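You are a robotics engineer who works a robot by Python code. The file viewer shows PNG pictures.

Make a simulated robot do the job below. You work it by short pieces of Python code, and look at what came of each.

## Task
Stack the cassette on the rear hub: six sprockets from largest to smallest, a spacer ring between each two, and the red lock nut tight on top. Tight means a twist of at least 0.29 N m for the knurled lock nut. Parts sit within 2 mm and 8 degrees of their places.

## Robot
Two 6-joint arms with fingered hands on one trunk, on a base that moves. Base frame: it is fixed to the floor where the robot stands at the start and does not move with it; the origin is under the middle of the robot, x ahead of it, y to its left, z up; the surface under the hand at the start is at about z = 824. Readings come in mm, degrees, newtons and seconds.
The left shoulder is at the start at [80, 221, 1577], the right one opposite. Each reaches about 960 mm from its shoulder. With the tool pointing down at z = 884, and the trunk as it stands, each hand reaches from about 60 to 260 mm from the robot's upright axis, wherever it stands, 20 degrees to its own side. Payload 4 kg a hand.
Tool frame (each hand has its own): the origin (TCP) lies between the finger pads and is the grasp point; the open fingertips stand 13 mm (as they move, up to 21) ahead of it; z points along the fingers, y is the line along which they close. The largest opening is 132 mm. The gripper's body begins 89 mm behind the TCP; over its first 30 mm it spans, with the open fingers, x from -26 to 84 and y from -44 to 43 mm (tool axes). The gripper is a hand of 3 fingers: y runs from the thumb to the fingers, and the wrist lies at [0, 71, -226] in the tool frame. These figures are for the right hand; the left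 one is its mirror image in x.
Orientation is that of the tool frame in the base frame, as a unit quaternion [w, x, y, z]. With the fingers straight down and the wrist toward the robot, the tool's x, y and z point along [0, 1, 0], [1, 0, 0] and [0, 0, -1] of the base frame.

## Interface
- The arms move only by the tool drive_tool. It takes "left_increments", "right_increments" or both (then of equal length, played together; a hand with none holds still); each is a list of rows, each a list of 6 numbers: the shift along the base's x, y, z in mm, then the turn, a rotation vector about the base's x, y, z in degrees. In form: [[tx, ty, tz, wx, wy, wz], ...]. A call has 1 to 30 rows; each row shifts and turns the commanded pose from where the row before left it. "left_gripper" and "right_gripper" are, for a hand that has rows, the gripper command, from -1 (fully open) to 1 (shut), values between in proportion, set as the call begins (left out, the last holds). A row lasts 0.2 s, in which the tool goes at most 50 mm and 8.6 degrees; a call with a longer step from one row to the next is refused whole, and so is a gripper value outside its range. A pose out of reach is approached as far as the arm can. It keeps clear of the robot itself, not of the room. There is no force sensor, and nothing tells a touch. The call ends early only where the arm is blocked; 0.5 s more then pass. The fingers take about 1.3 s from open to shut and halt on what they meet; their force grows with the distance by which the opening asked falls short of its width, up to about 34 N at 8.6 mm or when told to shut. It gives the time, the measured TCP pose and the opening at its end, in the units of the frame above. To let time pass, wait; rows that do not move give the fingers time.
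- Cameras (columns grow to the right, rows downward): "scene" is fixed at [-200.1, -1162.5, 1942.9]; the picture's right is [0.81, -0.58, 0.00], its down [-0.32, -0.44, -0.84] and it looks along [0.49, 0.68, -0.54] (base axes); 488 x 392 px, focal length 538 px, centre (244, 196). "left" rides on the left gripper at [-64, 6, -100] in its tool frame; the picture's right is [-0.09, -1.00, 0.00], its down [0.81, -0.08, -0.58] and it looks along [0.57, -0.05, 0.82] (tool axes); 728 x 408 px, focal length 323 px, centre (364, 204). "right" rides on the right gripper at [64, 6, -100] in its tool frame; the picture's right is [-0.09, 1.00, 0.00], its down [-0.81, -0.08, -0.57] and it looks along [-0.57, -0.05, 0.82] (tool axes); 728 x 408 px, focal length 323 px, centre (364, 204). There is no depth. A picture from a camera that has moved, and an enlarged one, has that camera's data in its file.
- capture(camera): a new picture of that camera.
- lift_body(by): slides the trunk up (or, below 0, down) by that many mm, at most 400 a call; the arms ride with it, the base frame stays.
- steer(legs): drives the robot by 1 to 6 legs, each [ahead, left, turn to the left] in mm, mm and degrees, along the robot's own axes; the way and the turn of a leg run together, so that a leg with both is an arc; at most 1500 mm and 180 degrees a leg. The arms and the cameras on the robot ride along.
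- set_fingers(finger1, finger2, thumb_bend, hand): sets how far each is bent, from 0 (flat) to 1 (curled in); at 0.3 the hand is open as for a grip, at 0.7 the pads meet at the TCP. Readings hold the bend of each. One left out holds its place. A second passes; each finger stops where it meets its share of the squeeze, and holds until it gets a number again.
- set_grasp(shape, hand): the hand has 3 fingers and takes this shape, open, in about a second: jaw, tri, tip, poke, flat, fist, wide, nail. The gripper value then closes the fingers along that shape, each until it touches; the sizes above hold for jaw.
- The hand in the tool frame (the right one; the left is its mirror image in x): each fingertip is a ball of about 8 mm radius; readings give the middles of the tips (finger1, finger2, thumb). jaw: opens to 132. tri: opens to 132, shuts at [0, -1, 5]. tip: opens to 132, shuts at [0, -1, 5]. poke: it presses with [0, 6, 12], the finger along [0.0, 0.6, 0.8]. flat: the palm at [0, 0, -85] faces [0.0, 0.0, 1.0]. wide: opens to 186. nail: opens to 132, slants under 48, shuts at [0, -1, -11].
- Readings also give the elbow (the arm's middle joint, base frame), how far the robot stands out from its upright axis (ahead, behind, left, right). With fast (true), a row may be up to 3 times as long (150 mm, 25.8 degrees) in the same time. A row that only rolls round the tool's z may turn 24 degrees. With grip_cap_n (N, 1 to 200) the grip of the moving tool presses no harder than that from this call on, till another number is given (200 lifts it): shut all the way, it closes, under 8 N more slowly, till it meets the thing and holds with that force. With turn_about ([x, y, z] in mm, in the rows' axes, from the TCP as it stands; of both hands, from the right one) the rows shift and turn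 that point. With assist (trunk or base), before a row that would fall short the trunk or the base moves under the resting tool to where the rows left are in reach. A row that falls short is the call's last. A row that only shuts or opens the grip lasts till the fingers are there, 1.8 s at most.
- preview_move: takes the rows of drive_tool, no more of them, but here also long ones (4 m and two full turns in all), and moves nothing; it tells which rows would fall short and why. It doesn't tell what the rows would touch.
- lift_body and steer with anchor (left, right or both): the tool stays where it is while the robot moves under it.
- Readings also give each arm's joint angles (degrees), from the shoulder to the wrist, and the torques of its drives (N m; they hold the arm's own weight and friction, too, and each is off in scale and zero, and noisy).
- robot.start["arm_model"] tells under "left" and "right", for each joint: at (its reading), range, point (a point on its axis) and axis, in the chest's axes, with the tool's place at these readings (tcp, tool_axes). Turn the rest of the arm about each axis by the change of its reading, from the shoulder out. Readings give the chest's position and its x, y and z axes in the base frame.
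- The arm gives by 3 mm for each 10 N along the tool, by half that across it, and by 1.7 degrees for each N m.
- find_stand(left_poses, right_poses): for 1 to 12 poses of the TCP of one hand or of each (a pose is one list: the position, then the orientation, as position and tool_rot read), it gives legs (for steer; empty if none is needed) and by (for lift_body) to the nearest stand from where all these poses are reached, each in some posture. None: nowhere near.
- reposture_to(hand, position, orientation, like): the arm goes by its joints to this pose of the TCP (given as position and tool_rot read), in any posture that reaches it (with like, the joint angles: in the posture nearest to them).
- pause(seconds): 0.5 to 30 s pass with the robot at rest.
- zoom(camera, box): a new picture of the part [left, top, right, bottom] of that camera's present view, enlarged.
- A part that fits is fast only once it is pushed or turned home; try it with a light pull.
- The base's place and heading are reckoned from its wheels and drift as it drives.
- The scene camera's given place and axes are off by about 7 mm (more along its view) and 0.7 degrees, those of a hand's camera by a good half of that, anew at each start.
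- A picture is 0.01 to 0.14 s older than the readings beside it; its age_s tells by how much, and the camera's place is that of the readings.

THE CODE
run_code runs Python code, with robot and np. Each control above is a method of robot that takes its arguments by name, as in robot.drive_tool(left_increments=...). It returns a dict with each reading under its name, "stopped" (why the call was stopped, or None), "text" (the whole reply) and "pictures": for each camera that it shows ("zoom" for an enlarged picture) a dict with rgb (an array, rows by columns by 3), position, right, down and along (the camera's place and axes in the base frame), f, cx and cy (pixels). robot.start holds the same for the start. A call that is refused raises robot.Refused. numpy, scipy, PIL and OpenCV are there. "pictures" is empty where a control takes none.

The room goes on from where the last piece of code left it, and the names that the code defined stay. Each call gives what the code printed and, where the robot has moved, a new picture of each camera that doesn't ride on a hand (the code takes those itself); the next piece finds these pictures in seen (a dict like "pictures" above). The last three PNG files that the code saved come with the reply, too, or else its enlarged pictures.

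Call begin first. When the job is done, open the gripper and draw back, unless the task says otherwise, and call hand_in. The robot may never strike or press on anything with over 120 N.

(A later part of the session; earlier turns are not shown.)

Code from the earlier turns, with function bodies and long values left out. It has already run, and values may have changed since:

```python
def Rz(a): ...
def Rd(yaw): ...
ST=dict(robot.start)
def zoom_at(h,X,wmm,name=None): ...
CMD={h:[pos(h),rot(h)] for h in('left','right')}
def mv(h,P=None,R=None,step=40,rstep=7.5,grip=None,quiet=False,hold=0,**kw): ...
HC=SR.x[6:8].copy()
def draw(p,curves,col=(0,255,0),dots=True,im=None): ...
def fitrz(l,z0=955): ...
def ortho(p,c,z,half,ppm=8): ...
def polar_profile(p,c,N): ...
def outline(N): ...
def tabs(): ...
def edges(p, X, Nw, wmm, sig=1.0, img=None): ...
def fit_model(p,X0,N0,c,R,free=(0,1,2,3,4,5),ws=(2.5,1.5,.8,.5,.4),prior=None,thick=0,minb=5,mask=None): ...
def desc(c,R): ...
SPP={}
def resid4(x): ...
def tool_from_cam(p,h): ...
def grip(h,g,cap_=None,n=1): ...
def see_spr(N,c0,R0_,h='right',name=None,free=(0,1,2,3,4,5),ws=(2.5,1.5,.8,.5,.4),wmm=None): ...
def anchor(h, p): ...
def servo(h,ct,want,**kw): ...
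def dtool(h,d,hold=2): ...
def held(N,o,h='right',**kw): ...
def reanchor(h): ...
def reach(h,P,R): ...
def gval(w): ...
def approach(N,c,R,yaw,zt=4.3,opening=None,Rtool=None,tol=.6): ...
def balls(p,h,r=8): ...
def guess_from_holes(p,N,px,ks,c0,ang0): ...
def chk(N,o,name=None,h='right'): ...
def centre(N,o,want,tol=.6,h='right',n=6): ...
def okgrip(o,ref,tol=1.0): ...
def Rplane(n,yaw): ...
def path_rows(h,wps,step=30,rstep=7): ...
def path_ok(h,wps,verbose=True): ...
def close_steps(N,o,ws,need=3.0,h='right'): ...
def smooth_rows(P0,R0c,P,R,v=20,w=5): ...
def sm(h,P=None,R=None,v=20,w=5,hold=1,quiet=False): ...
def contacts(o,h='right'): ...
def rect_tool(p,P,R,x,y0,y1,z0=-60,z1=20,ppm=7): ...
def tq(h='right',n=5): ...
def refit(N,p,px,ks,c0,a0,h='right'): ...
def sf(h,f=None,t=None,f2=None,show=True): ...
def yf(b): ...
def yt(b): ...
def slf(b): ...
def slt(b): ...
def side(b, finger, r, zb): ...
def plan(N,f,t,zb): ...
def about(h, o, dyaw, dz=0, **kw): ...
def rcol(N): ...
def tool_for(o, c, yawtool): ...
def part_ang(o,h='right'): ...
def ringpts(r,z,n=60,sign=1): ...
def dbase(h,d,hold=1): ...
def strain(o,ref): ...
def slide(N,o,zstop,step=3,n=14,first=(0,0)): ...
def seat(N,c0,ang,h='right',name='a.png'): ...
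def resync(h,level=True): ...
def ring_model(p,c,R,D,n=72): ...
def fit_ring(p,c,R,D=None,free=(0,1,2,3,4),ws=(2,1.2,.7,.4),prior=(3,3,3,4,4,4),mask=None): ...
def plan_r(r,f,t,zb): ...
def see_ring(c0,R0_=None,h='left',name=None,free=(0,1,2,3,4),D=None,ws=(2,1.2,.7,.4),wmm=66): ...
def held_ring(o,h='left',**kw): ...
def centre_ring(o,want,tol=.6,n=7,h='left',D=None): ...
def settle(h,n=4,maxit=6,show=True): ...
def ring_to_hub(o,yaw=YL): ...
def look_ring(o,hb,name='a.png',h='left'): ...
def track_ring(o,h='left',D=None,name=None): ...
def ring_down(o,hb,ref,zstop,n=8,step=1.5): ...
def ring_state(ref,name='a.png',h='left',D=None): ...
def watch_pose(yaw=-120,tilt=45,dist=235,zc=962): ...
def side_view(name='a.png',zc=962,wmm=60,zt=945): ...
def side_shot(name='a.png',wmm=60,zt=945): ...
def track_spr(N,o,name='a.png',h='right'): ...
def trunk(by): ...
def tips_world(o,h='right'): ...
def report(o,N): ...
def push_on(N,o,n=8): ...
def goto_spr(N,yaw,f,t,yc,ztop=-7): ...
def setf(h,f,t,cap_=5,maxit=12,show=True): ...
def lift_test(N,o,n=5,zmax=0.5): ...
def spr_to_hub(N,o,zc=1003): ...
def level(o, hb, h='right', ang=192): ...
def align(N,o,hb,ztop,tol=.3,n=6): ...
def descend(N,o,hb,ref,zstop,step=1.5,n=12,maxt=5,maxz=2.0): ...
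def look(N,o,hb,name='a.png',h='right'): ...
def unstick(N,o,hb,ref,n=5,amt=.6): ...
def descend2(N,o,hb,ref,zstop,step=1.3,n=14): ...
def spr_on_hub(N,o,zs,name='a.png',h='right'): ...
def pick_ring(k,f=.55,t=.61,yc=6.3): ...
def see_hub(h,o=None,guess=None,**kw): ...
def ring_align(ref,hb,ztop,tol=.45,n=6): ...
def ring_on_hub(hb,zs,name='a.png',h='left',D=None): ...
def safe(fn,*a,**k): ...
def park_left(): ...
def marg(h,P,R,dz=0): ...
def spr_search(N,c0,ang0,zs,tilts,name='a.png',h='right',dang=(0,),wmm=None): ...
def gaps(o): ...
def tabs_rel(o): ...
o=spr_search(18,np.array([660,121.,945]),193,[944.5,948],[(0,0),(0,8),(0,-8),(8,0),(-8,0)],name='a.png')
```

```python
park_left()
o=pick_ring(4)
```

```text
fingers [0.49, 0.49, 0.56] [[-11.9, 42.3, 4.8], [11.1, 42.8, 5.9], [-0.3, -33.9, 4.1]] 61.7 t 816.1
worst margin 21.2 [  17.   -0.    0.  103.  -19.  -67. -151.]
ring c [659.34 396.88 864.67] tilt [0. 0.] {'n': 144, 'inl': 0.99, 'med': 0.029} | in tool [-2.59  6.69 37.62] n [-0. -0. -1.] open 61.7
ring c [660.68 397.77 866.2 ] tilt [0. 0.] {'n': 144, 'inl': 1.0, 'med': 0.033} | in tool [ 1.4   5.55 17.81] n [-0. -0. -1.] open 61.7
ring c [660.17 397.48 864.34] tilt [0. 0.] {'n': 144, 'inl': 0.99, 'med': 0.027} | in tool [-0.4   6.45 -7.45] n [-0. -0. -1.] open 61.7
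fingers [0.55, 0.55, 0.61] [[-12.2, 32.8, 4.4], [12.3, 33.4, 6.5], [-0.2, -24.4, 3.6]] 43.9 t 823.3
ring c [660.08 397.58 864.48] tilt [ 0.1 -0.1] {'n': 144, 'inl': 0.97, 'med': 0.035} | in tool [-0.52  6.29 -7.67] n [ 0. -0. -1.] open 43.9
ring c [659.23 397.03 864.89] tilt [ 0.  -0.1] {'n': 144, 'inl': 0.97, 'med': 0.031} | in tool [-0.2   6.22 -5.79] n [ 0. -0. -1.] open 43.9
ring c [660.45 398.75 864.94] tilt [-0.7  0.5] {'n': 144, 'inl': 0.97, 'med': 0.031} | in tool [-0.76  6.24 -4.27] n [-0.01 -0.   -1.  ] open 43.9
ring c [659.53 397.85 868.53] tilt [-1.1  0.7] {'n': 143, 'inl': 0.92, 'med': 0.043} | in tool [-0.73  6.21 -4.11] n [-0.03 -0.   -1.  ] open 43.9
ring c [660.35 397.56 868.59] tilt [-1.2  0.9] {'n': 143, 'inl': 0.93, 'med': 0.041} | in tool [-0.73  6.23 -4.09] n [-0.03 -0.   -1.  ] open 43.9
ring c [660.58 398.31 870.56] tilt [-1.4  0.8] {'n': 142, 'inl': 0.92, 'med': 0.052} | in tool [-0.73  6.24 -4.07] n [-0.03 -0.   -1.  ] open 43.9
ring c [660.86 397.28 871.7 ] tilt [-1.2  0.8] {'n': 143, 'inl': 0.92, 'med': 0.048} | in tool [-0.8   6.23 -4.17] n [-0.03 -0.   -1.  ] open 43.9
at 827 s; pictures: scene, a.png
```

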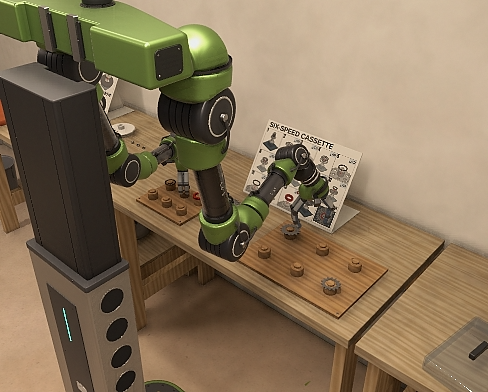

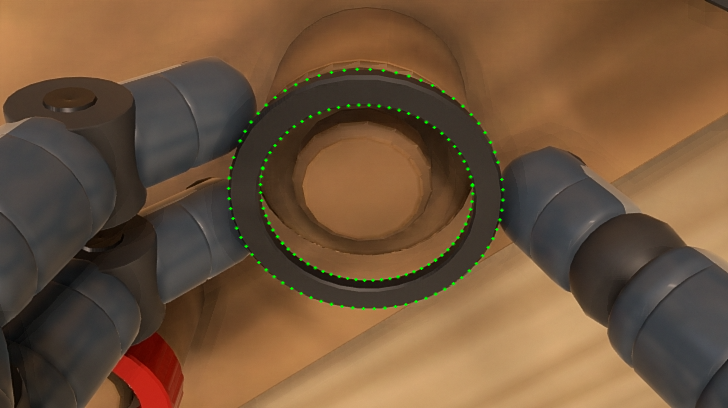

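```python
o=ring_to_hub(o); ref=o
hb=see_hub('left',ref,rbore=17.8,wmm=56)
hb=ring_align(ref,hb,969,tol=1,n=3)
hb=ring_align(ref,hb,963.8,tol=.3,n=7)
print(ST['left_fingertips'],ST['left_position'])
o=held_ring(ref,name='b.png')
```

```text
worst margin 23.2 [  14.   14.    0.   92.  -22.  -72. -149.]
ring c [ 666.8   390.09 1000.84] tilt [ 0.1 -0.2] {'n': 144, 'inl': 0.96, 'med': 0.038} | in tool [-0.81  6.22 -4.25] n [-0.02 -0.   -1.  ] open 43.9
left t 835.7 cmd [664.71 126.09 995.82] yaw -123.0 err [-0.41 -0.39  2.78] [ 0.08 -0.17  0.48] open 43.9 q [ -21.    7.    0.  102.  -37.  -91. -120.]
left t 837.2 cmd [664.71 126.09 975.82] yaw -123.0 err [2.19 0.31 1.08] [0.04 0.08 0.59] open 43.9 q [ -21.    6.    0.   99.  -37.  -88. -119.]
ring c [661.25 121.93 981.28] tilt [ 0.  -0.2] {'n': 138, 'inl': 0.92, 'med': 0.037} | in tool [-0.75  6.24 -4.25] n [-0.02 -0.   -1.  ] open 43.9
hub fixed-z [663.04 119.92   0.  ] free-z [662.11 120.54   1.75] {'n': 88, 'inl': 0.98, 'med': 0.051} | part->hub [ 0.86 -1.39] (fixed-z [ 1.79 -2.02]) part top z 979.5 ang 0.2 tilt [ 0.  -0.2]
hub fixed-z [663.67 119.52   0.  ] free-z [662.17 120.6    2.84] {'n': 108, 'inl': 0.97, 'med': 0.054} | part->hub [-0.67 -1.11] (fixed-z [ 0.82 -2.19]) part top z 972.2 ang 0.1 tilt [-0.  -0.3]
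hub fixed-z [662.34 121.07   0.  ] free-z [661.45 121.61   1.48] {'n': 108, 'inl': 0.96, 'med': 0.05} | part->hub [0.66 0.  ] (fixed-z [ 1.55 -0.54]) part top z 969.1 ang 0.1 tilt [ 0.1 -0.2]
hub fixed-z [662.89 120.     0.  ] free-z [661.77 120.69   1.78] {'n': 108, 'inl': 1.0, 'med': 0.033} | part->hub [0.58 0.98] (fixed-z [1.7  0.29]) part top z 962.9 ang 0.2 tilt [-0.1 -0.3]
hub fixed-z [663.23 120.31   0.  ] free-z [661.84 121.19   2.23] {'n': 108, 'inl': 1.0, 'med': 0.036} | part->hub [0.48 0.37] (fixed-z [ 1.87 -0.51]) part top z 963.1 ang 0.1 tilt [-0.  -0.2]
hub fixed-z [663.15 120.39   0.  ] free-z [661.85 121.19   2.06] {'n': 108, 'inl': 1.0, 'med': 0.032} | part->hub [0.9  0.66] (fixed-z [ 2.2  -0.14]) part top z 963.4 ang 0.1 tilt [-0.  -0.2]
hub fixed-z [662.58 121.04   0.  ] free-z [661.18 121.96   2.29] {'n': 108, 'inl': 1.0, 'med': 0.034} | part->hub [-0.72 -0.27] (fixed-z [ 0.68 -1.2 ]) part top z 962.6 ang 0.1 tilt [ 0.  -0.2]
hub fixed-z [664.02 119.12   0.  ] free-z [662.32 120.22   2.82] {'n': 108, 'inl': 0.99, 'med': 0.03} | part->hub [-0.31 -0.07] (fixed-z [ 1.39 -1.17]) part top z 964.3 ang 0.1 tilt [-0.1 -0.2]
hub fixed-z [664.07 119.06   0.  ] free-z [662.33 120.22   2.9 ] {'n': 108, 'inl': 1.0, 'med': 0.029} | part->hub [-0.31 -0.08] (fixed-z [ 1.43 -1.23]) part top z 964.3 ang 0.1 tilt [-0.1 -0.2]
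hub fixed-z [664.03 119.06   0.  ] free-z [662.31 120.22   2.9 ] {'n': 108, 'inl': 1.0, 'med': 0.03} | part->hub [-0.33 -0.07] (fixed-z [ 1.39 -1.23]) part top z 964.3 ang 0.1 tilt [-0.1 -0.2]
[[-12.2, 32.8, 4.4], [12.3, 33.4, 6.5], [-0.2, -24.4, 3.6]] [666.4, 125.2, 962.8]
ring c [663.74 120.   966.45] tilt [1.8 0.2] {'n': 132, 'inl': 0.8, 'med': 0.069} | in tool [ 0.34  5.89 -3.49] n [ 0.   -0.03 -1.  ] open 43.9
at 844 s; pictures: scene, a.png, b.png
```

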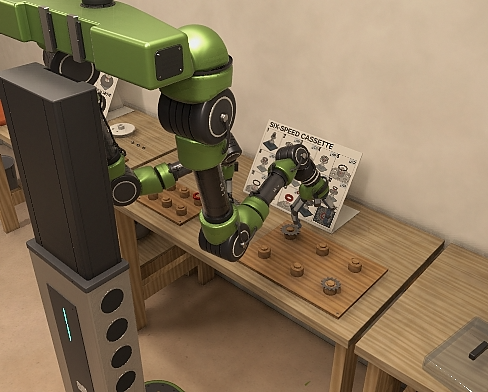

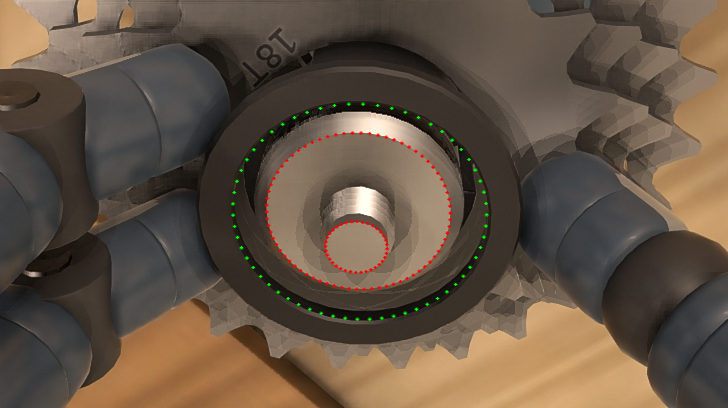

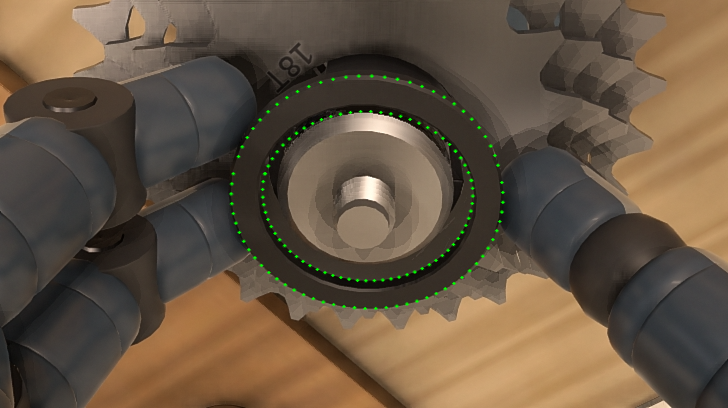

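```python
setf('left',.545,.605); zoom_at('left',[*HC,955],66,'b.png')
setf('left',.49,.55,cap_=200)
hb=see_hub('left',ref,rbore=17.8,wmm=56)
og=ring_on_hub(hb,[947,951,957])
```

```text
fingers [0.54, 0.54, 0.61] [[-12.6, 34.1, 4.8], [12.3, 34.8, 5.2], [-0.3, -24.9, 3.7]] 45.7 t 846.5
fingers [0.49, 0.49, 0.56] [[-12.2, 42.0, 4.8], [12.2, 42.3, 5.8], [0.1, -32.7, 5.3]] 61.0 t 849.6
hub fixed-z [664.01 119.06   0.  ] free-z [662.31 120.23   2.9 ] {'n': 108, 'inl': 0.96, 'med': 0.044} | part->hub [-0.33 -0.06] (fixed-z [ 1.37 -1.23]) part top z 964.3 ang 0.1 tilt [-0.1 -0.2]
ring off [-1.1  0.1] top z (hub frame) 947.8 tilt [-0.3  0.3] high side 316 {'n': 115, 'inl': 0.81, 'med': 0.062}
ring off [-1.1  0.1] top z (hub frame) 947.8 tilt [-0.5  0.3] high side 330 {'n': 114, 'inl': 0.77, 'med': 0.076}
ring off [-1.1  0.1] top z (hub frame) 947.8 tilt [-0.3  0.3] high side 320 {'n': 118, 'inl': 0.74, 'med': 0.077}
at 850 s; pictures: scene, b.png, a.png
```

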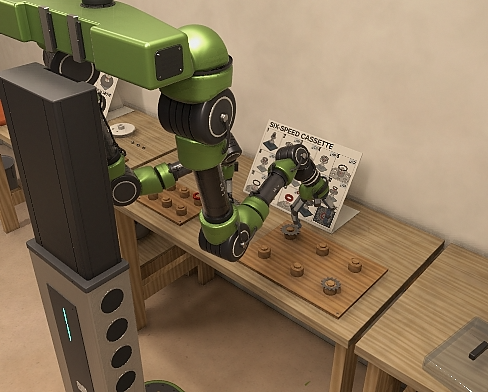

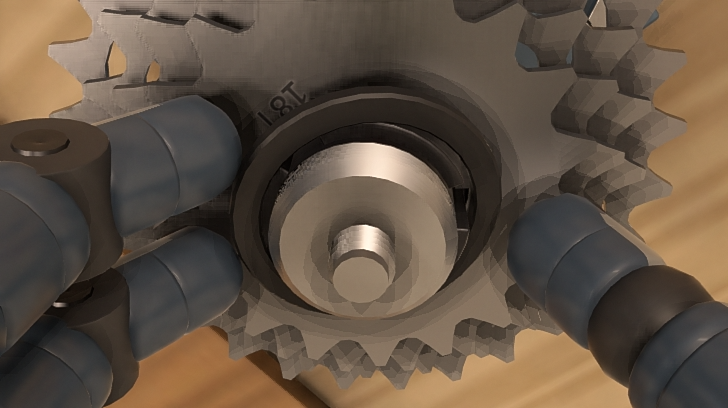

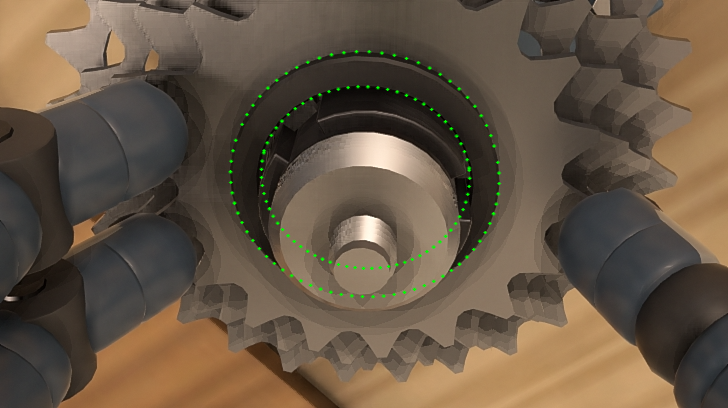

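```python
reanchor('left'); safe(mv,'left',CMD['left'][0]+[0,0,50],quiet=True); side_view('a.png'); park_left()
for dz in (0,30,60):
    for N in (16,14):
        c=SPP[N]; print(dz,N,[(y,min(marg('right',c[:3]-Rd(y)@[0,9,z],Rd(y),dz) for z in (-8,32))) for y in range(70,231,15)])
    print(dz,'hub',[(y,min(marg('right',np.r_[HC,z]-Rd(y)@[0,9,-5],Rd(y),dz) for z in (960,1000))) for y in range(100,241,15)])
for N in (16,14):
    for f,t in ((.47,.57),(.48,.57),(.48,.58),(.49,.58),(.5,.59),(.5,.6),(.51,.6),(.51,.61)):
        print(N,f,t,[(zb,tuple(np.round(plan(N,f,t,zb),1).tolist())) for zb in (-5,-3,0,4.5)])
```

```text
worst margin 22.6 [ -21.    8.    0.  103.  -36.  -92. -122.]
left t 854.1 cmd [563.24 184.9  936.64] yaw -120.0 err [1.06 1.7  1.16] [-0.11  0.44  0.57] open 61.0 q [  11.  -29.    0.  113.    5.  -27. -128.]
0 16 [(70, -99), (85, -99), (100, -99), (115, -99), (130, np.float64(17.7)), (145, np.float64(27.6)), (160, np.float64(34.1)), (175, np.float64(37.9)), (190, np.float64(17.8)), (205, np.float64(-5.0)), (220, np.float64(12.1))]
0 14 [(70, np.float64(9.6)), (85, np.float64(18.0)), (100, np.float64(27.1)), (115, np.float64(36.5)), (130, np.float64(45.6)), (145, np.float64(34.9)), (160, np.float64(15.9)), (175, np.float64(-5.5)), (190, np.float64(11.2)), (205, np.float64(30.9)), (220, np.float64(47.6))]
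0 hub [(100, np.float64(-5.1)), (115, np.float64(1.3)), (130, np.float64(8.7)), (145, np.float64(16.8)), (160, np.float64(25.1)), (175, np.float64(33.3)), (190, np.float64(37.5)), (205, np.float64(21.7)), (220, np.float64(4.5)), (235, np.float64(-2.4))]
30 16 [(70, -99), (85, -99), (100, -99), (115, -99), (130, -99), (145, np.float64(7.5)), (160, np.float64(21.1)), (175, np.float64(27.4)), (190, np.float64(20.2)), (205, np.float64(-4.6)), (220, np.float64(14.0))]
30 14 [(70, np.float64(13.8)), (85, np.float64(22.0)), (100, np.float64(31.1)), (115, np.float64(40.5)), (130, np.float64(49.9)), (145, np.float64(37.5)), (160, np.float64(17.6)), (175, np.float64(-5.3)), (190, np.float64(12.6)), (205, np.float64(33.4)), (220, np.float64(50.6))]
30 hub [(100, np.float64(-0.4)), (115, np.float64(5.6)), (130, np.float64(12.7)), (145, np.float64(20.6)), (160, np.float64(29.0)), (175, np.float64(37.2)), (190, np.float64(39.9)), (205, np.float64(23.5)), (220, np.float64(5.3)), (235, np.float64(-2.0))]
60 16 [(70, -99), (85, -99), (100, -99), (115, -99), (130, -99), (145, -99), (160, -99), (175, -99), (190, np.float64(13.9)), (205, np.float64(-4.2)), (220, np.float64(15.0))]
60 14 [(70, np.float64(18.3)), (85, np.float64(26.3)), (100, np.float64(35.2)), (115, np.float64(44.6)), (130, np.float64(54.2)), (145, np.float64(40.6)), (160, np.float64(19.6)), (175, np.float64(-5.1)), (190, np.float64(14.3)), (205, np.float64(36.2)), (220, np.float64(53.9))]
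60 hub [(100, np.float64(5.1)), (115, np.float64(10.3)), (130, np.float64(17.0)), (145, np.float64(24.7)), (160, np.float64(33.0)), (175, np.float64(41.4)), (190, np.float64(42.6)), (205, np.float64(25.5)), (220, np.float64(6.2)), (235, np.float64(-1.6))]
16 0.47 0.57 [(-5, (9.9, 4.3)), (-3, (9.7, 2.2)), (0, (9.5, -1.0)), (4.5, (9.0, -3.8))]
16 0.48 0.57 [(-5, (9.2, 2.9)), (-3, (9.0, 0.7)), (0, (8.7, -2.6)), (4.5, (8.1, -5.5))]
16 0.48 0.58 [(-5, (10.0, 1.3)), (-3, (9.8, -0.9)), (0, (9.5, -4.2)), (4.5, (8.9, -7.1))]
16 0.49 0.58 [(-5, (9.2, -0.2)), (-3, (9.0, -2.5)), (0, (8.6, -5.9)), (4.5, (8.1, -8.8))]
16 0.5 0.59 [(-5, (9.3, -3.4)), (-3, (9.0, -5.7)), (0, (8.6, -9.2)), (4.5, (8.1, -12.1))]
16 0.5 0.6 [(-5, (10.1, -5.0)), (-3, (9.8, -7.4)), (0, (9.4, -10.8)), (4.5, (8.9, -13.7))]
16 0.51 0.6 [(-5, (9.4, -6.5)), (-3, (9.1, -8.9)), (0, (8.6, -12.5)), (4.5, (8.0, -15.4))]
16 0.51 0.61 [(-5, (10.2, -8.2)), (-3, (9.9, -10.6)), (0, (9.4, -14.1)), (4.5, (8.9, -17.0))]
14 0.47 0.57 [(-5, (10.0, 12.6)), (-3, (9.8, 10.5)), (0, (9.6, 7.3)), (4.5, (9.1, 4.5))]
14 0.48 0.57 [(-5, (9.3, 11.2)), (-3, (9.1, 8.9)), (0, (8.8, 5.6)), (4.5, (8.2, 2.8))]
14 0.48 0.58 [(-5, (10.1, 9.5)), (-3, (9.9, 7.3)), (0, (9.6, 4.0)), (4.5, (9.1, 1.1))]
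14 0.49 0.58 [(-5, (9.4, 8.0)), (-3, (9.1, 5.7)), (0, (8.8, 2.3)), (4.5, (8.2, -0.5))]
14 0.5 0.59 [(-5, (9.4, 4.9)), (-3, (9.1, 2.5)), (0, (8.7, -0.9)), (4.5, (8.2, -3.9))]
14 0.5 0.6 [(-5, (10.2, 3.2)), (-3, (10.0, 0.9)), (0, (9.6, -2.6)), (4.5, (9.0, -5.5))]
14 0.51 0.6 [(-5, (9.5, 1.7)), (-3, (9.2, -0.7)), (0, (8.7, -4.2)), (4.5, (8.1, -7.2))]
14 0.51 0.61 [(-5, (10.3, 0.1)), (-3, (10.0, -2.3)), (0, (9.5, -5.9)), (4.5, (9.0, -8.8))]
at 858 s; pictures: scene, a.png
```

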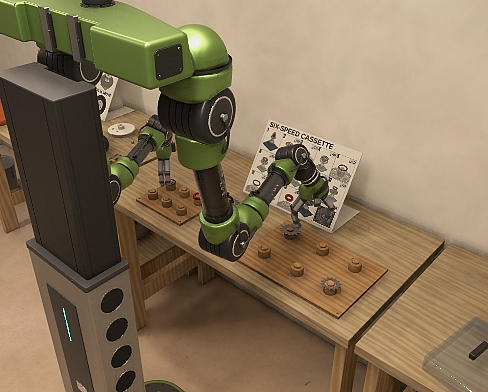

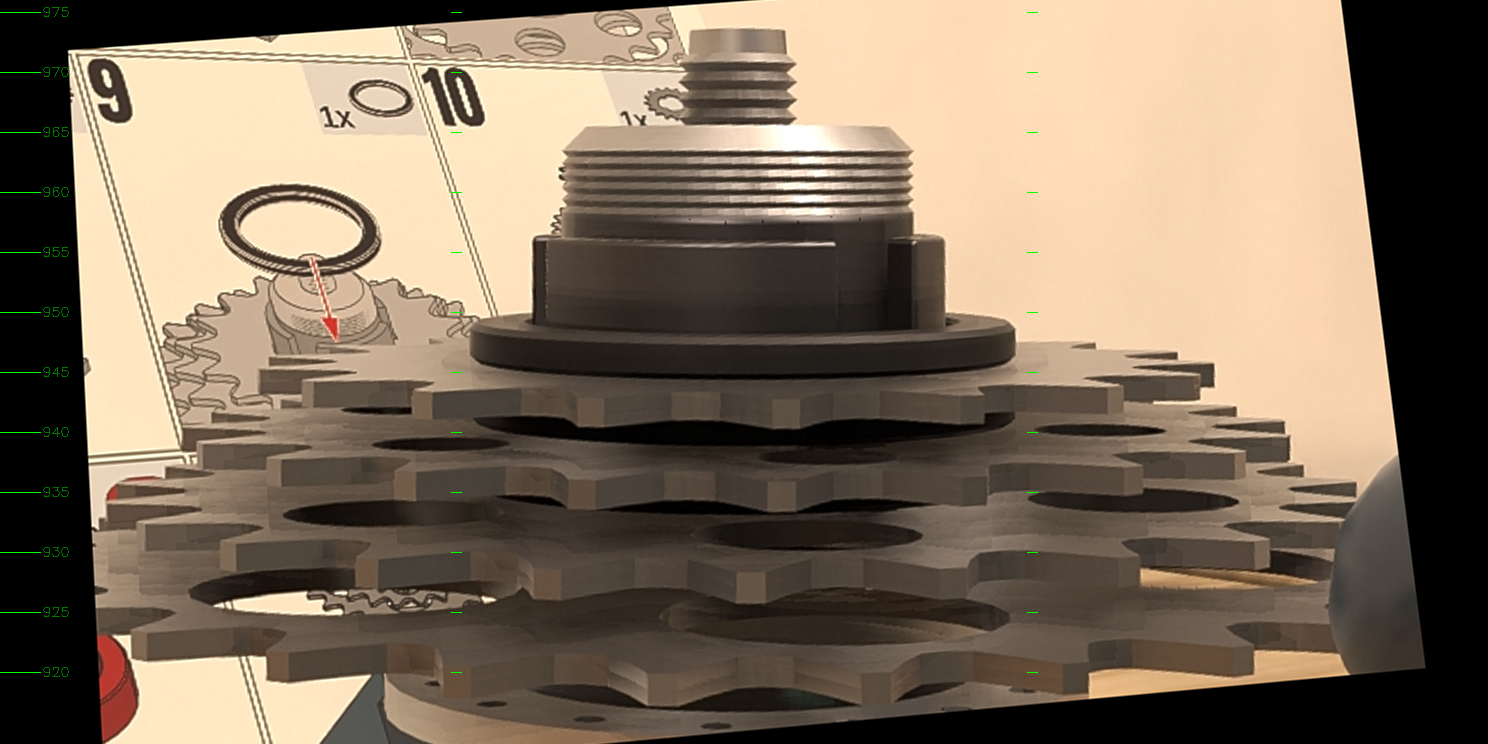

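```python
reanchor('right')
setf('right',.43,.52,cap_=200)
o=goto_spr(16,190,.43,.52,10.4,ztop=-9.5)
o=held(16,o,name='a.png'); contacts(o)
```

```text
fingers [0.43, 0.43, 0.52] [[12.2, 51.6, 5.1], [-12.1, 52.1, 4.6], [0.0, -38.9, 4.3]] 77.4 t 860.4
worst margin 14.0 [ -17.   21.    0.   76.  -14.  -59. -158.]
settled [0.43, 0.43, 0.52] [[12.2, 51.6, 5.1], [-12.2, 52.7, 5.5], [0.0, -38.9, 4.3]] 77.4 865.4
16 c [818.67 -46.31 861.56] ang 299.0 tilt [ 0.3 -0.5] {'n': 121, 'inl': 0.94, 'med': 0.066} | in tool [ 1.89 12.25 31.88] n [ 0.01 -0.   -1.  ]
16 c [817.72 -46.14 861.47] ang 299.0 tilt [ 0.1 -0.4] {'n': 119, 'inl': 0.94, 'med': 0.069} | in tool [-0.35 10.8  15.2 ] n [ 0. -0. -1.]
16 c [818.3  -46.56 862.86] ang 299.0 tilt [ 0.1 -0.3] {'n': 115, 'inl': 0.98, 'med': 0.071} | in tool [-0.64 10.45 -9.94] n [ 0. -0. -1.]
16 c [818.23 -46.52 862.94] ang 299.0 tilt [ 0.  -0.2] {'n': 115, 'inl': 0.97, 'med': 0.055} | in tool [ -0.75  10.01 -10.19] n [ 0. -0. -1.]
16 c [817.75 -45.6  863.64] ang 299.0 tilt [ 0.1 -0.4] {'n': 116, 'inl': 0.96, 'med': 0.065} | in tool [ 0.15  9.51 -8.87] n [ 0. -0. -1.]
16 c [817.79 -46.14 860.65] ang 299.0 tilt [ 0.2 -0.3] {'n': 116, 'inl': 0.96, 'med': 0.067} | in tool [ 1.08 10.43 -8.87] n [ 0. -0. -1.]
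16 c [818.97 -45.55 863.46] ang 298.9 tilt [ 0.1 -0.3] {'n': 116, 'inl': 0.96, 'med': 0.064} | in tool [-0.52  9.3  -9.62] n [ 0. -0. -1.]
16 c [818.16 -45.6  861.7 ] ang 298.9 tilt [ 0.  -0.2] {'n': 116, 'inl': 0.97, 'med': 0.063} | in tool [ 0.89 10.09 -9.54] n [ 0. -0. -1.]
16 c [818.76 -45.6  863.44] ang 299.0 tilt [ 0.  -0.4] {'n': 115, 'inl': 0.96, 'med': 0.073} | in tool [ -0.67  10.37 -10.41] n [ 0. -0. -1.]
16 c [817.42 -46.33 862.22] ang 299.0 tilt [ 0.1 -0.3] {'n': 116, 'inl': 0.96, 'med': 0.069} | in tool [ 0.29 10.14 -8.59] n [ 0. -0. -1.]
16 c [817.41 -46.32 862.22] ang 299.0 tilt [ 0.  -0.3] {'n': 116, 'inl': 0.97, 'med': 0.055} | in tool [ 0.28 10.14 -8.59] n [ 0. -0. -1.]
   tip r 43.1 ang -92.8 height -13.8
   tip r 44.3 ang -125.2 height -14.2
   tip r 49.1 ang 71.4 height -12.8
at 873 s; pictures: scene, a.png
```

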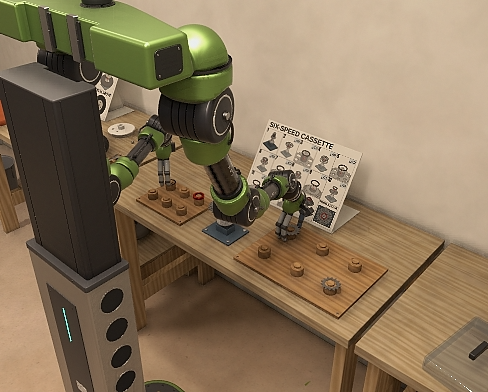

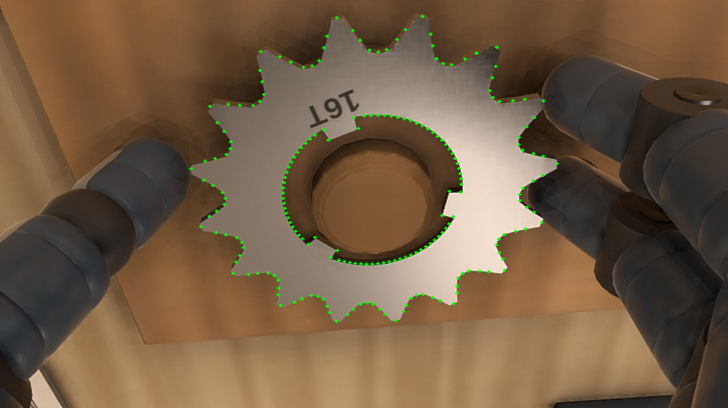

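```python
setf('right',.48,.575); o=chk(16,o,'b.png')
if np.abs(o['Rt'][:2,2]).max()<.05:
    o=lift_test(16,o,n=5,zmax=-1)
```

```text
fingers [0.48, 0.48, 0.57] [[12.4, 45.1, 4.9], [-11.7, 44.9, 4.2], [-0.5, -30.4, 4.3]] 61.3 t 875.4
16 c [817.45 -46.32 862.22] ang 299.0 tilt [ 0.  -0.3] {'n': 116, 'inl': 0.95, 'med': 0.056} | in tool [ 0.27 10.18 -8.6 ] n [ 0. -0. -1.]
      open 61.3 [[12.4, 45.1, 4.9], [-11.7, 44.9, 4.2], [-0.5, -30.4, 4.3]] t 875.4
16 c [818.15 -46.9  862.4 ] ang 299.2 tilt [ 0.1 -0.3] {'n': 116, 'inl': 0.96, 'med': 0.059} | in tool [ 0.21 10.25 -7.51] n [ 0. -0. -1.]
      open 61.3 [[12.4, 45.1, 4.9], [-11.7, 44.9, 4.2], [-0.5, -30.4, 4.3]] t 876.1
16 c [816.56 -46.19 863.8 ] ang 299.4 tilt [0.4 0.8] {'n': 116, 'inl': 0.97, 'med': 0.067} | in tool [ 0.22 10.24 -6.71] n [-0.02 -0.01 -1.  ]
      open 61.3 [[12.4, 45.1, 4.9], [-11.7, 44.9, 4.2], [-0.5, -30.4, 4.3]] t 876.9
16 c [816.61 -46.06 864.44] ang 299.5 tilt [0.3 1.1] {'n': 116, 'inl': 0.97, 'med': 0.06} | in tool [ 0.23 10.25 -6.72] n [-0.02 -0.01 -1.  ]
      open 61.3 [[12.4, 45.1, 4.9], [-11.7, 44.9, 4.2], [-0.5, -30.4, 4.3]] t 877.5
16 c [817.86 -46.52 866.36] ang 299.4 tilt [0.3 0.9] {'n': 116, 'inl': 0.97, 'med': 0.061} | in tool [ 0.22 10.25 -6.7 ] n [-0.02 -0.01 -1.  ]
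      open 61.3 [[12.4, 45.1, 4.9], [-11.7, 44.9, 4.2], [-0.5, -30.4, 4.3]] t 878.0
16 c [818.65 -46.36 867.69] ang 299.5 tilt [0.2 0.9] {'n': 115, 'inl': 0.97, 'med': 0.059} | in tool [ 0.23 10.25 -6.7 ] n [-0.02 -0.01 -1.  ]
      open 61.3 [[12.4, 45.1, 4.9], [-11.7, 44.9, 4.2], [-0.5, -30.4, 4.3]] t 878.8
   tip r 36.7 ang -90.4 height -12.2
   tip r 36.6 ang -128.8 height -11.0
   tip r 40.8 ang 71.9 height -10.6
at 879 s; pictures: scene, b.png, a.png
```

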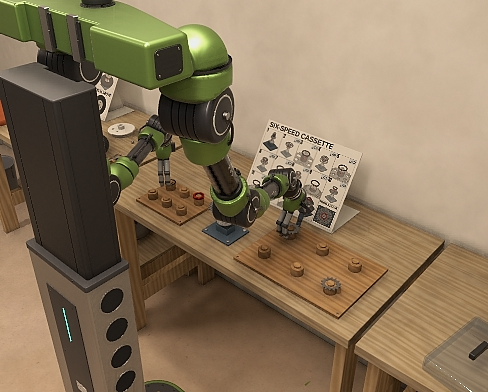

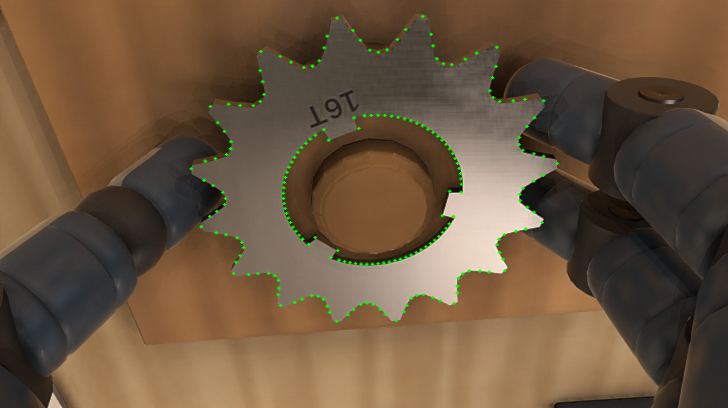

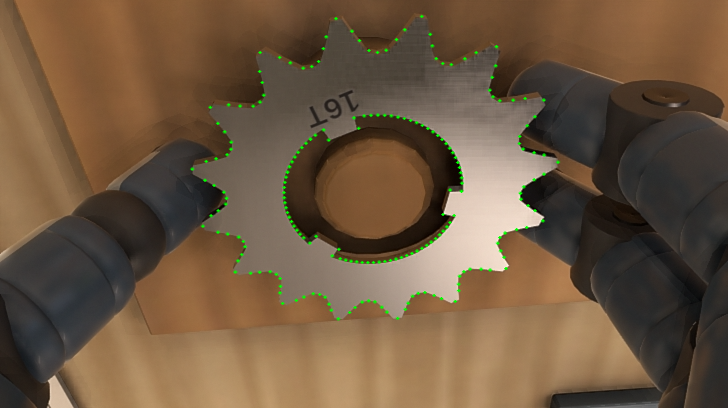

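```python
def prerot(N,o,dyaw,peg,fo,to):
    reanchor('right'); P,R=CMD['right']; c=P+R@o['ct']; R2=Rz(dyaw)@R
    assert path_ok('right',[(c-R2@o['ct'],R2),(c-[0,0,10]-R2@o['ct'],R2)])>3
    ref=o; n=int(np.ceil(abs(dyaw)/25))
    for i in range(n):
        about('right',o,dyaw/n,w=4,quiet=True); o=chk(N,o); assert okgrip(o,ref)
    for k in range(8):
        e=np.array(peg[:2])-o['c'][:2]
        dbase('right',[*np.clip(e*.5,-1,1),-1.7]); o=chk(N,o,'a.png')
        if o['ct'][2]<ref['ct'][2]-1.8: break
    setf('right',fo,to); o=chk(N,o,'a.png'); return o
o=prerot(16,o,-45,[818,-46.2],.43,.52)
```

```text
worst margin 26.6 [-20.  33.   0.  39. -43. -61. -95.]
16 c [819.26 -47.28 866.96] ang 277.0 tilt [0.7 0.9] {'n': 115, 'inl': 0.97, 'med': 0.063} | in tool [ 0.24 10.26 -6.65] n [-0.02 -0.01 -1.  ]
      open 61.3 [[12.4, 45.1, 4.9], [-11.7, 44.9, 4.2], [-0.5, -30.4, 4.3]] t 880.9
16 c [819.73 -47.07 866.54] ang 254.4 tilt [0.9 0.7] {'n': 116, 'inl': 0.97, 'med': 0.066} | in tool [ 0.26 10.26 -6.63] n [-0.02 -0.01 -1.  ]
      open 61.3 [[12.4, 45.1, 4.9], [-11.7, 44.9, 4.2], [-0.5, -30.4, 4.3]] t 883.1
16 c [818.85 -47.16 865.83] ang 254.3 tilt [1.  0.7] {'n': 116, 'inl': 0.96, 'med': 0.065} | in tool [ 0.23 10.26 -6.58] n [-0.02 -0.01 -1.  ]
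      open 61.3 [[12.4, 45.1, 4.9], [-11.7, 44.9, 4.2], [-0.5, -30.4, 4.3]] t 883.6
16 c [815.56 -44.53 864.22] ang 254.3 tilt [1.  0.7] {'n': 116, 'inl': 0.96, 'med': 0.064} | in tool [ 0.24 10.26 -6.58] n [-0.02 -0.01 -1.  ]
      open 61.3 [[12.4, 45.1, 4.9], [-11.7, 44.9, 4.2], [-0.5, -30.4, 4.3]] t 884.0
16 c [818.38 -45.49 862.77] ang 254.4 tilt [1.  0.6] {'n': 116, 'inl': 0.94, 'med': 0.058} | in tool [ 0.24 10.26 -6.58] n [-0.02 -0.01 -1.  ]
      open 61.3 [[12.4, 45.1, 4.9], [-11.7, 44.9, 4.2], [-0.5, -30.4, 4.3]] t 884.6
16 c [819.63 -46.23 862.58] ang 254.2 tilt [-0.2 -0.3] {'n': 116, 'inl': 0.95, 'med': 0.062} | in tool [ 0.3  10.48 -8.58] n [ 0.01 -0.   -1.  ]
      open 61.3 [[12.4, 45.1, 4.9], [-11.7, 44.9, 4.2], [-0.5, -30.4, 4.3]] t 885.4
fingers [0.43, 0.43, 0.53] [[12.1, 52.3, 5.0], [-13.0, 52.4, 4.0], [0.0, -38.6, 4.9]] 76.1 t 888.0
16 c [819.72 -45.99 862.55] ang 254.3 tilt [-0.2 -0.2] {'n': 116, 'inl': 0.93, 'med': 0.065} | in tool [-0.11 10.53 -8.76] n [ 0. -0. -1.]
      open 76.1 [[12.1, 52.3, 5.0], [-13.0, 52.4, 4.0], [0.0, -38.6, 4.9]] t 888.0
at 888 s; pictures: scene, a.png
```

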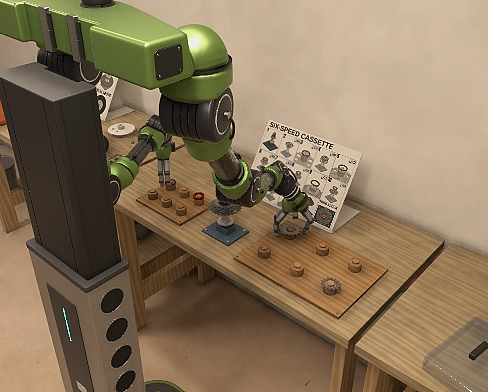

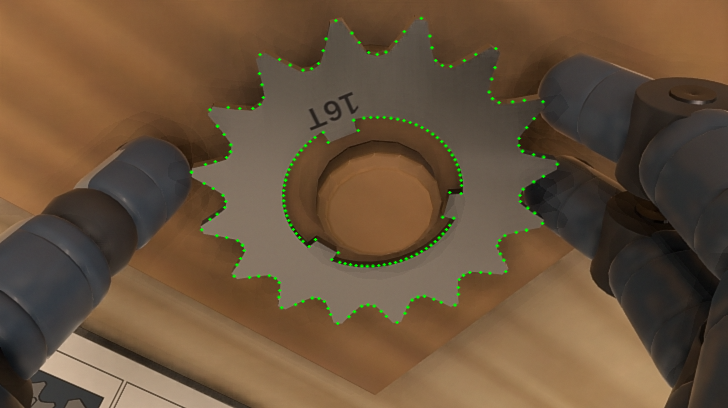

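```python
setf('right',.41,.50,cap_=200)
reanchor('right'); about('right',o,45,w=6,quiet=True)
o=centre(16,o,[0,10.1,-8.5],tol=.8,n=6)
setf('right',.475,.565); o=chk(16,o,'b.png')
if np.abs(o['Rt'][:2,2]).max()<.05:
    o=lift_test(16,o,n=6,zmax=-1)
```

```text
fingers [0.41, 0.41, 0.51] [[11.9, 56.2, 5.4], [-11.9, 56.1, 4.9], [-0.5, -41.7, 4.8]] 83.4 t 890.6
16 c [819.52 -46.91 862.38] ang 254.3 tilt [ 0.1 -0.2] {'n': 115, 'inl': 0.97, 'med': 0.049} | in tool [ 0.3  10.11 -8.47] n [ 0. -0. -1.]
fingers [0.45, 0.45, 0.56] [[12.1, 48.0, 6.7], [-12.2, 48.0, 5.6], [0.3, -31.8, 3.5]] 66.8 t 897.1
16 c [819.41 -46.95 862.46] ang 254.2 tilt [ 0.1 -0.3] {'n': 115, 'inl': 0.95, 'med': 0.075} | in tool [ 0.34 10.39 -8.72] n [ 0. -0. -1.]
      open 66.8 [[12.1, 48.0, 6.7], [-12.2, 48.0, 5.6], [0.3, -31.8, 3.5]] t 897.1
16 c [820.06 -46.79 862.54] ang 254.4 tilt [ 0.1 -0.3] {'n': 115, 'inl': 0.97, 'med': 0.069} | in tool [ 0.21  9.4  -7.65] n [ 0. -0. -1.]
      open 66.8 [[12.1, 48.0, 6.7], [-12.2, 48.0, 5.6], [0.3, -31.8, 3.5]] t 897.6
16 c [818.14 -47.35 862.25] ang 254.3 tilt [ 0.3 -0.3] {'n': 115, 'inl': 0.97, 'med': 0.054} | in tool [ 0.05  9.55 -5.73] n [ 0. -0. -1.]
      open 66.8 [[12.1, 48.0, 6.7], [-12.2, 48.0, 5.6], [0.3, -31.8, 3.5]] t 898.4
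16 c [818.24 -47.85 862.33] ang 255.5 tilt [ 0.1 -0.2] {'n': 116, 'inl': 0.97, 'med': 0.067} | in tool [ 0.37 10.38 -3.57] n [ 0. -0. -1.]
      open 66.8 [[12.1, 48.0, 6.7], [-12.2, 48.0, 5.6], [0.3, -31.8, 3.5]] t 899.0
16 c [818.27 -46.75 862.19] ang 255.7 tilt [ 0.2 -0.3] {'n': 116, 'inl': 0.96, 'med': 0.067} | in tool [ 0.37 10.89 -2.43] n [ 0. -0. -1.]
      open 66.8 [[12.1, 48.0, 6.7], [-12.2, 48.0, 5.6], [0.3, -31.8, 3.5]] t 899.6
16 c [816.62 -47.07 862.55] ang 255.7 tilt [ 0.4 -0.9] {'n': 116, 'inl': 0.94, 'med': 0.064} | in tool [ 0.27 11.37 -0.67] n [ 0.01 -0.01 -1.  ]
      open 66.9 [[12.1, 48.0, 6.7], [-12.2, 48.0, 5.6], [0.3, -31.8, 3.5]] t 900.1
STOP
   tip r 38.5 ang -47.8 height -7.4
   tip r 38.6 ang -84.5 height -6.7
   tip r 43.2 ang 114.0 height -3.9
at 900 s; pictures: scene, b.png, a.png
```

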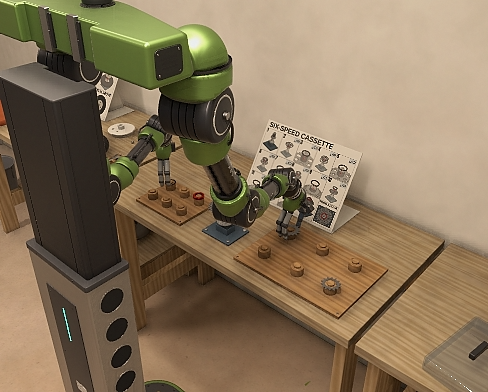

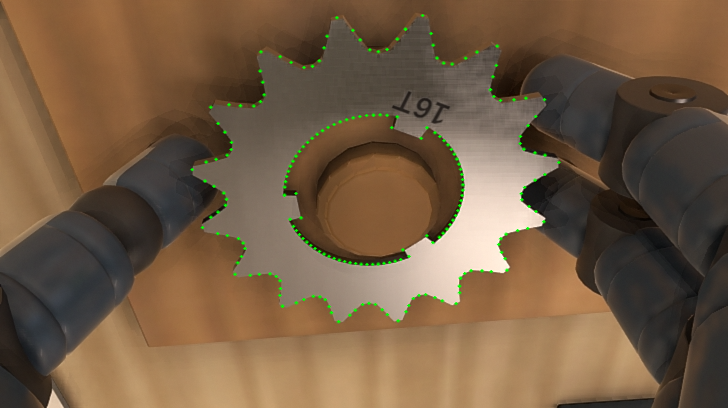

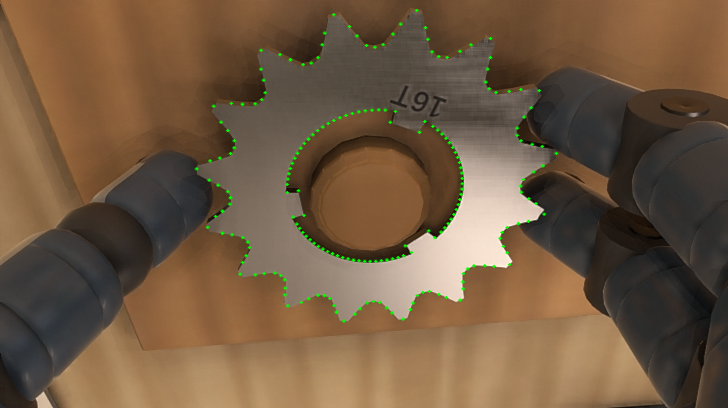

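```python
o=centre(16,o,[0,10.1,-9],tol=.8,n=6)
setf('right',.475,.565); o=chk(16,o,'b.png')
```

```text
16 c [816.62 -47.06 862.54] ang 255.7 tilt [ 0.4 -0.9] {'n': 116, 'inl': 0.93, 'med': 0.061} | in tool [ 0.25 11.37 -0.66] n [ 0.01 -0.01 -1.  ]
16 c [817.74 -47.09 862.75] ang 256.1 tilt [ 0.1 -0.2] {'n': 116, 'inl': 0.95, 'med': 0.063} | in tool [ 0.15 11.12 -8.39] n [ 0. -0. -1.]
16 c [817.04 -46.69 862.41] ang 256.0 tilt [ 0.1 -0.2] {'n': 116, 'inl': 0.97, 'med': 0.054} | in tool [  0.13   9.81 -10.42] n [ 0. -0. -1.]
16 c [817.29 -46.57 862.66] ang 256.0 tilt [ 0.2 -0.3] {'n': 116, 'inl': 0.92, 'med': 0.062} | in tool [-0.03 10.27 -9.22] n [ 0. -0. -1.]
fingers [0.45, 0.45, 0.56] [[12.1, 48.0, 6.7], [-12.2, 48.0, 5.6], [0.3, -31.8, 3.5]] 66.8 t 906.0
16 c [817.26 -46.56 862.63] ang 256.0 tilt [ 0.2 -0.3] {'n': 116, 'inl': 0.94, 'med': 0.069} | in tool [ 0.02 10.52 -9.19] n [ 0. -0. -1.]
      open 66.8 [[12.1, 48.0, 6.7], [-12.2, 48.0, 5.6], [0.3, -31.8, 3.5]] t 906.0
at 906 s; pictures: scene, b.png
```

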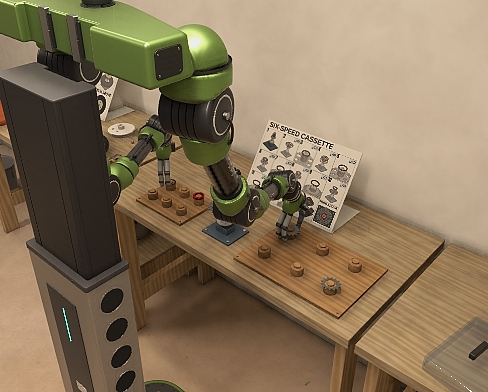

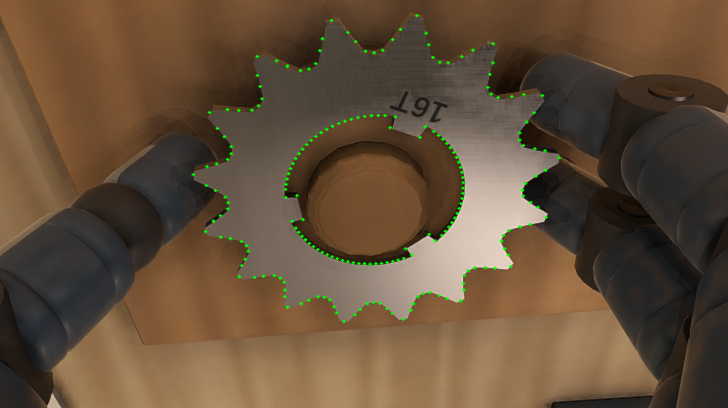

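```python
setf('right',.43,.52,cap_=200)
setf('right',.475,.565); o=chk(16,o,'b.png')
```

```text
fingers [0.43, 0.43, 0.52] [[12.1, 52.2, 5.3], [-12.9, 52.2, 5.3], [0.5, -39.0, 3.8]] 77.0 t 908.8
fingers [0.47, 0.47, 0.55] [[12.0, 47.3, 4.7], [-11.9, 47.0, 5.1], [0.5, -32.0, 4.7]] 65.0 t 912.1
16 c [817.26 -46.66 862.65] ang 256.0 tilt [ 0.2 -0.3] {'n': 116, 'inl': 0.94, 'med': 0.073} | in tool [ 0.02 10.52 -9.21] n [ 0. -0. -1.]
      open 65.0 [[12.0, 47.3, 4.7], [-11.9, 47.0, 5.1], [0.5, -32.0, 4.7]] t 912.1
at 912 s; pictures: scene, b.png
```

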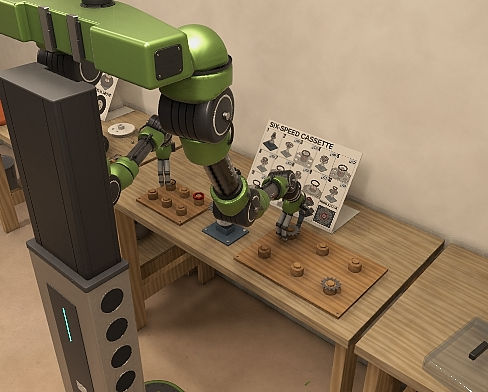

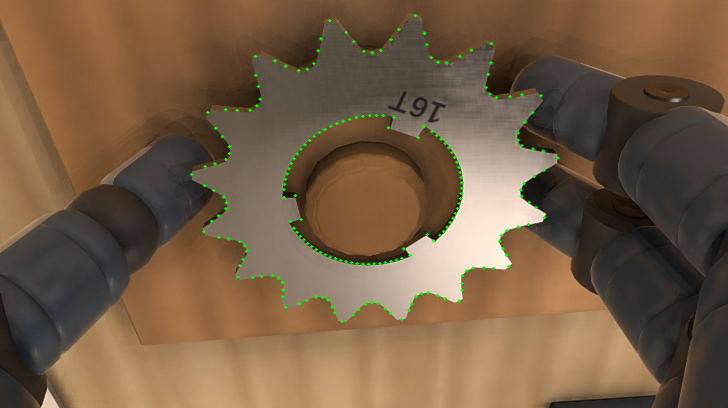

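```python
dtool('right',[0,0,-3]); o=chk(16,o)
o=lift_test(16,o,n=6,zmax=-.5)
```

```text
16 c [816.86 -46.87 863.31] ang 256.1 tilt [ 0.1 -0.2] {'n': 116, 'inl': 0.99, 'med': 0.06} | in tool [ 0.44  9.97 -5.82] n [ 0. -0. -1.]
      open 64.7 [[12.0, 47.3, 4.7], [-11.9, 47.0, 5.1], [0.5, -32.0, 4.7]] t 912.8
16 c [817.36 -47.62 862.5 ] ang 256.1 tilt [ 0.1 -0.4] {'n': 116, 'inl': 0.95, 'med': 0.065} | in tool [ 0.58 10.26 -4.58] n [ 0. -0. -1.]
      open 64.7 [[12.0, 47.3, 4.7], [-11.9, 47.0, 5.1], [0.5, -32.0, 4.7]] t 913.3
16 c [815.66 -47.09 862.41] ang 256.0 tilt [ 0.5 -0.7] {'n': 116, 'inl': 0.96, 'med': 0.067} | in tool [ 0.53 10.46 -3.44] n [ 0.01 -0.01 -1.  ]
      open 65.1 [[12.0, 47.3, 4.7], [-11.9, 47.0, 5.1], [0.5, -32.0, 4.7]] t 913.8
16 c [817.77 -47.39 864.35] ang 255.9 tilt [ 0.9 -2.6] {'n': 120, 'inl': 0.93, 'med': 0.075} | in tool [ 0.53 10.45 -3.17] n [ 0.04 -0.01 -1.  ]
      open 65.1 [[12.0, 47.3, 4.7], [-11.9, 47.0, 5.1], [0.5, -32.0, 4.7]] t 914.4
16 c [817.16 -47.72 866.05] ang 256.0 tilt [ 0.9 -2.6] {'n': 120, 'inl': 0.94, 'med': 0.08} | in tool [ 0.58 10.46 -3.2 ] n [ 0.05 -0.01 -1.  ]
      open 65.1 [[12.0, 47.3, 4.7], [-11.9, 47.0, 5.1], [0.5, -32.0, 4.7]] t 914.9
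16 c [818.15 -47.45 866.94] ang 255.9 tilt [ 0.9 -2.6] {'n': 120, 'inl': 0.94, 'med': 0.071} | in tool [ 0.51 10.45 -3.15] n [ 0.04 -0.01 -1.  ]
      open 65.1 [[12.0, 47.3, 4.7], [-11.9, 47.0, 5.1], [0.5, -32.0, 4.7]] t 915.3
16 c [817.96 -48.83 869.1 ] ang 255.9 tilt [ 0.9 -2.7] {'n': 120, 'inl': 0.94, 'med': 0.074} | in tool [ 0.5  10.46 -3.14] n [ 0.04 -0.01 -1.  ]
      open 65.1 [[12.0, 47.3, 4.7], [-11.9, 47.0, 5.1], [0.5, -32.0, 4.7]] t 915.9
   tip r 38.6 ang -48.2 height -7.6
   tip r 38.4 ang -84.2 height -9.1
   tip r 42.5 ang 113.5 height -7.5
at 916 s; pictures: scene, a.png
```

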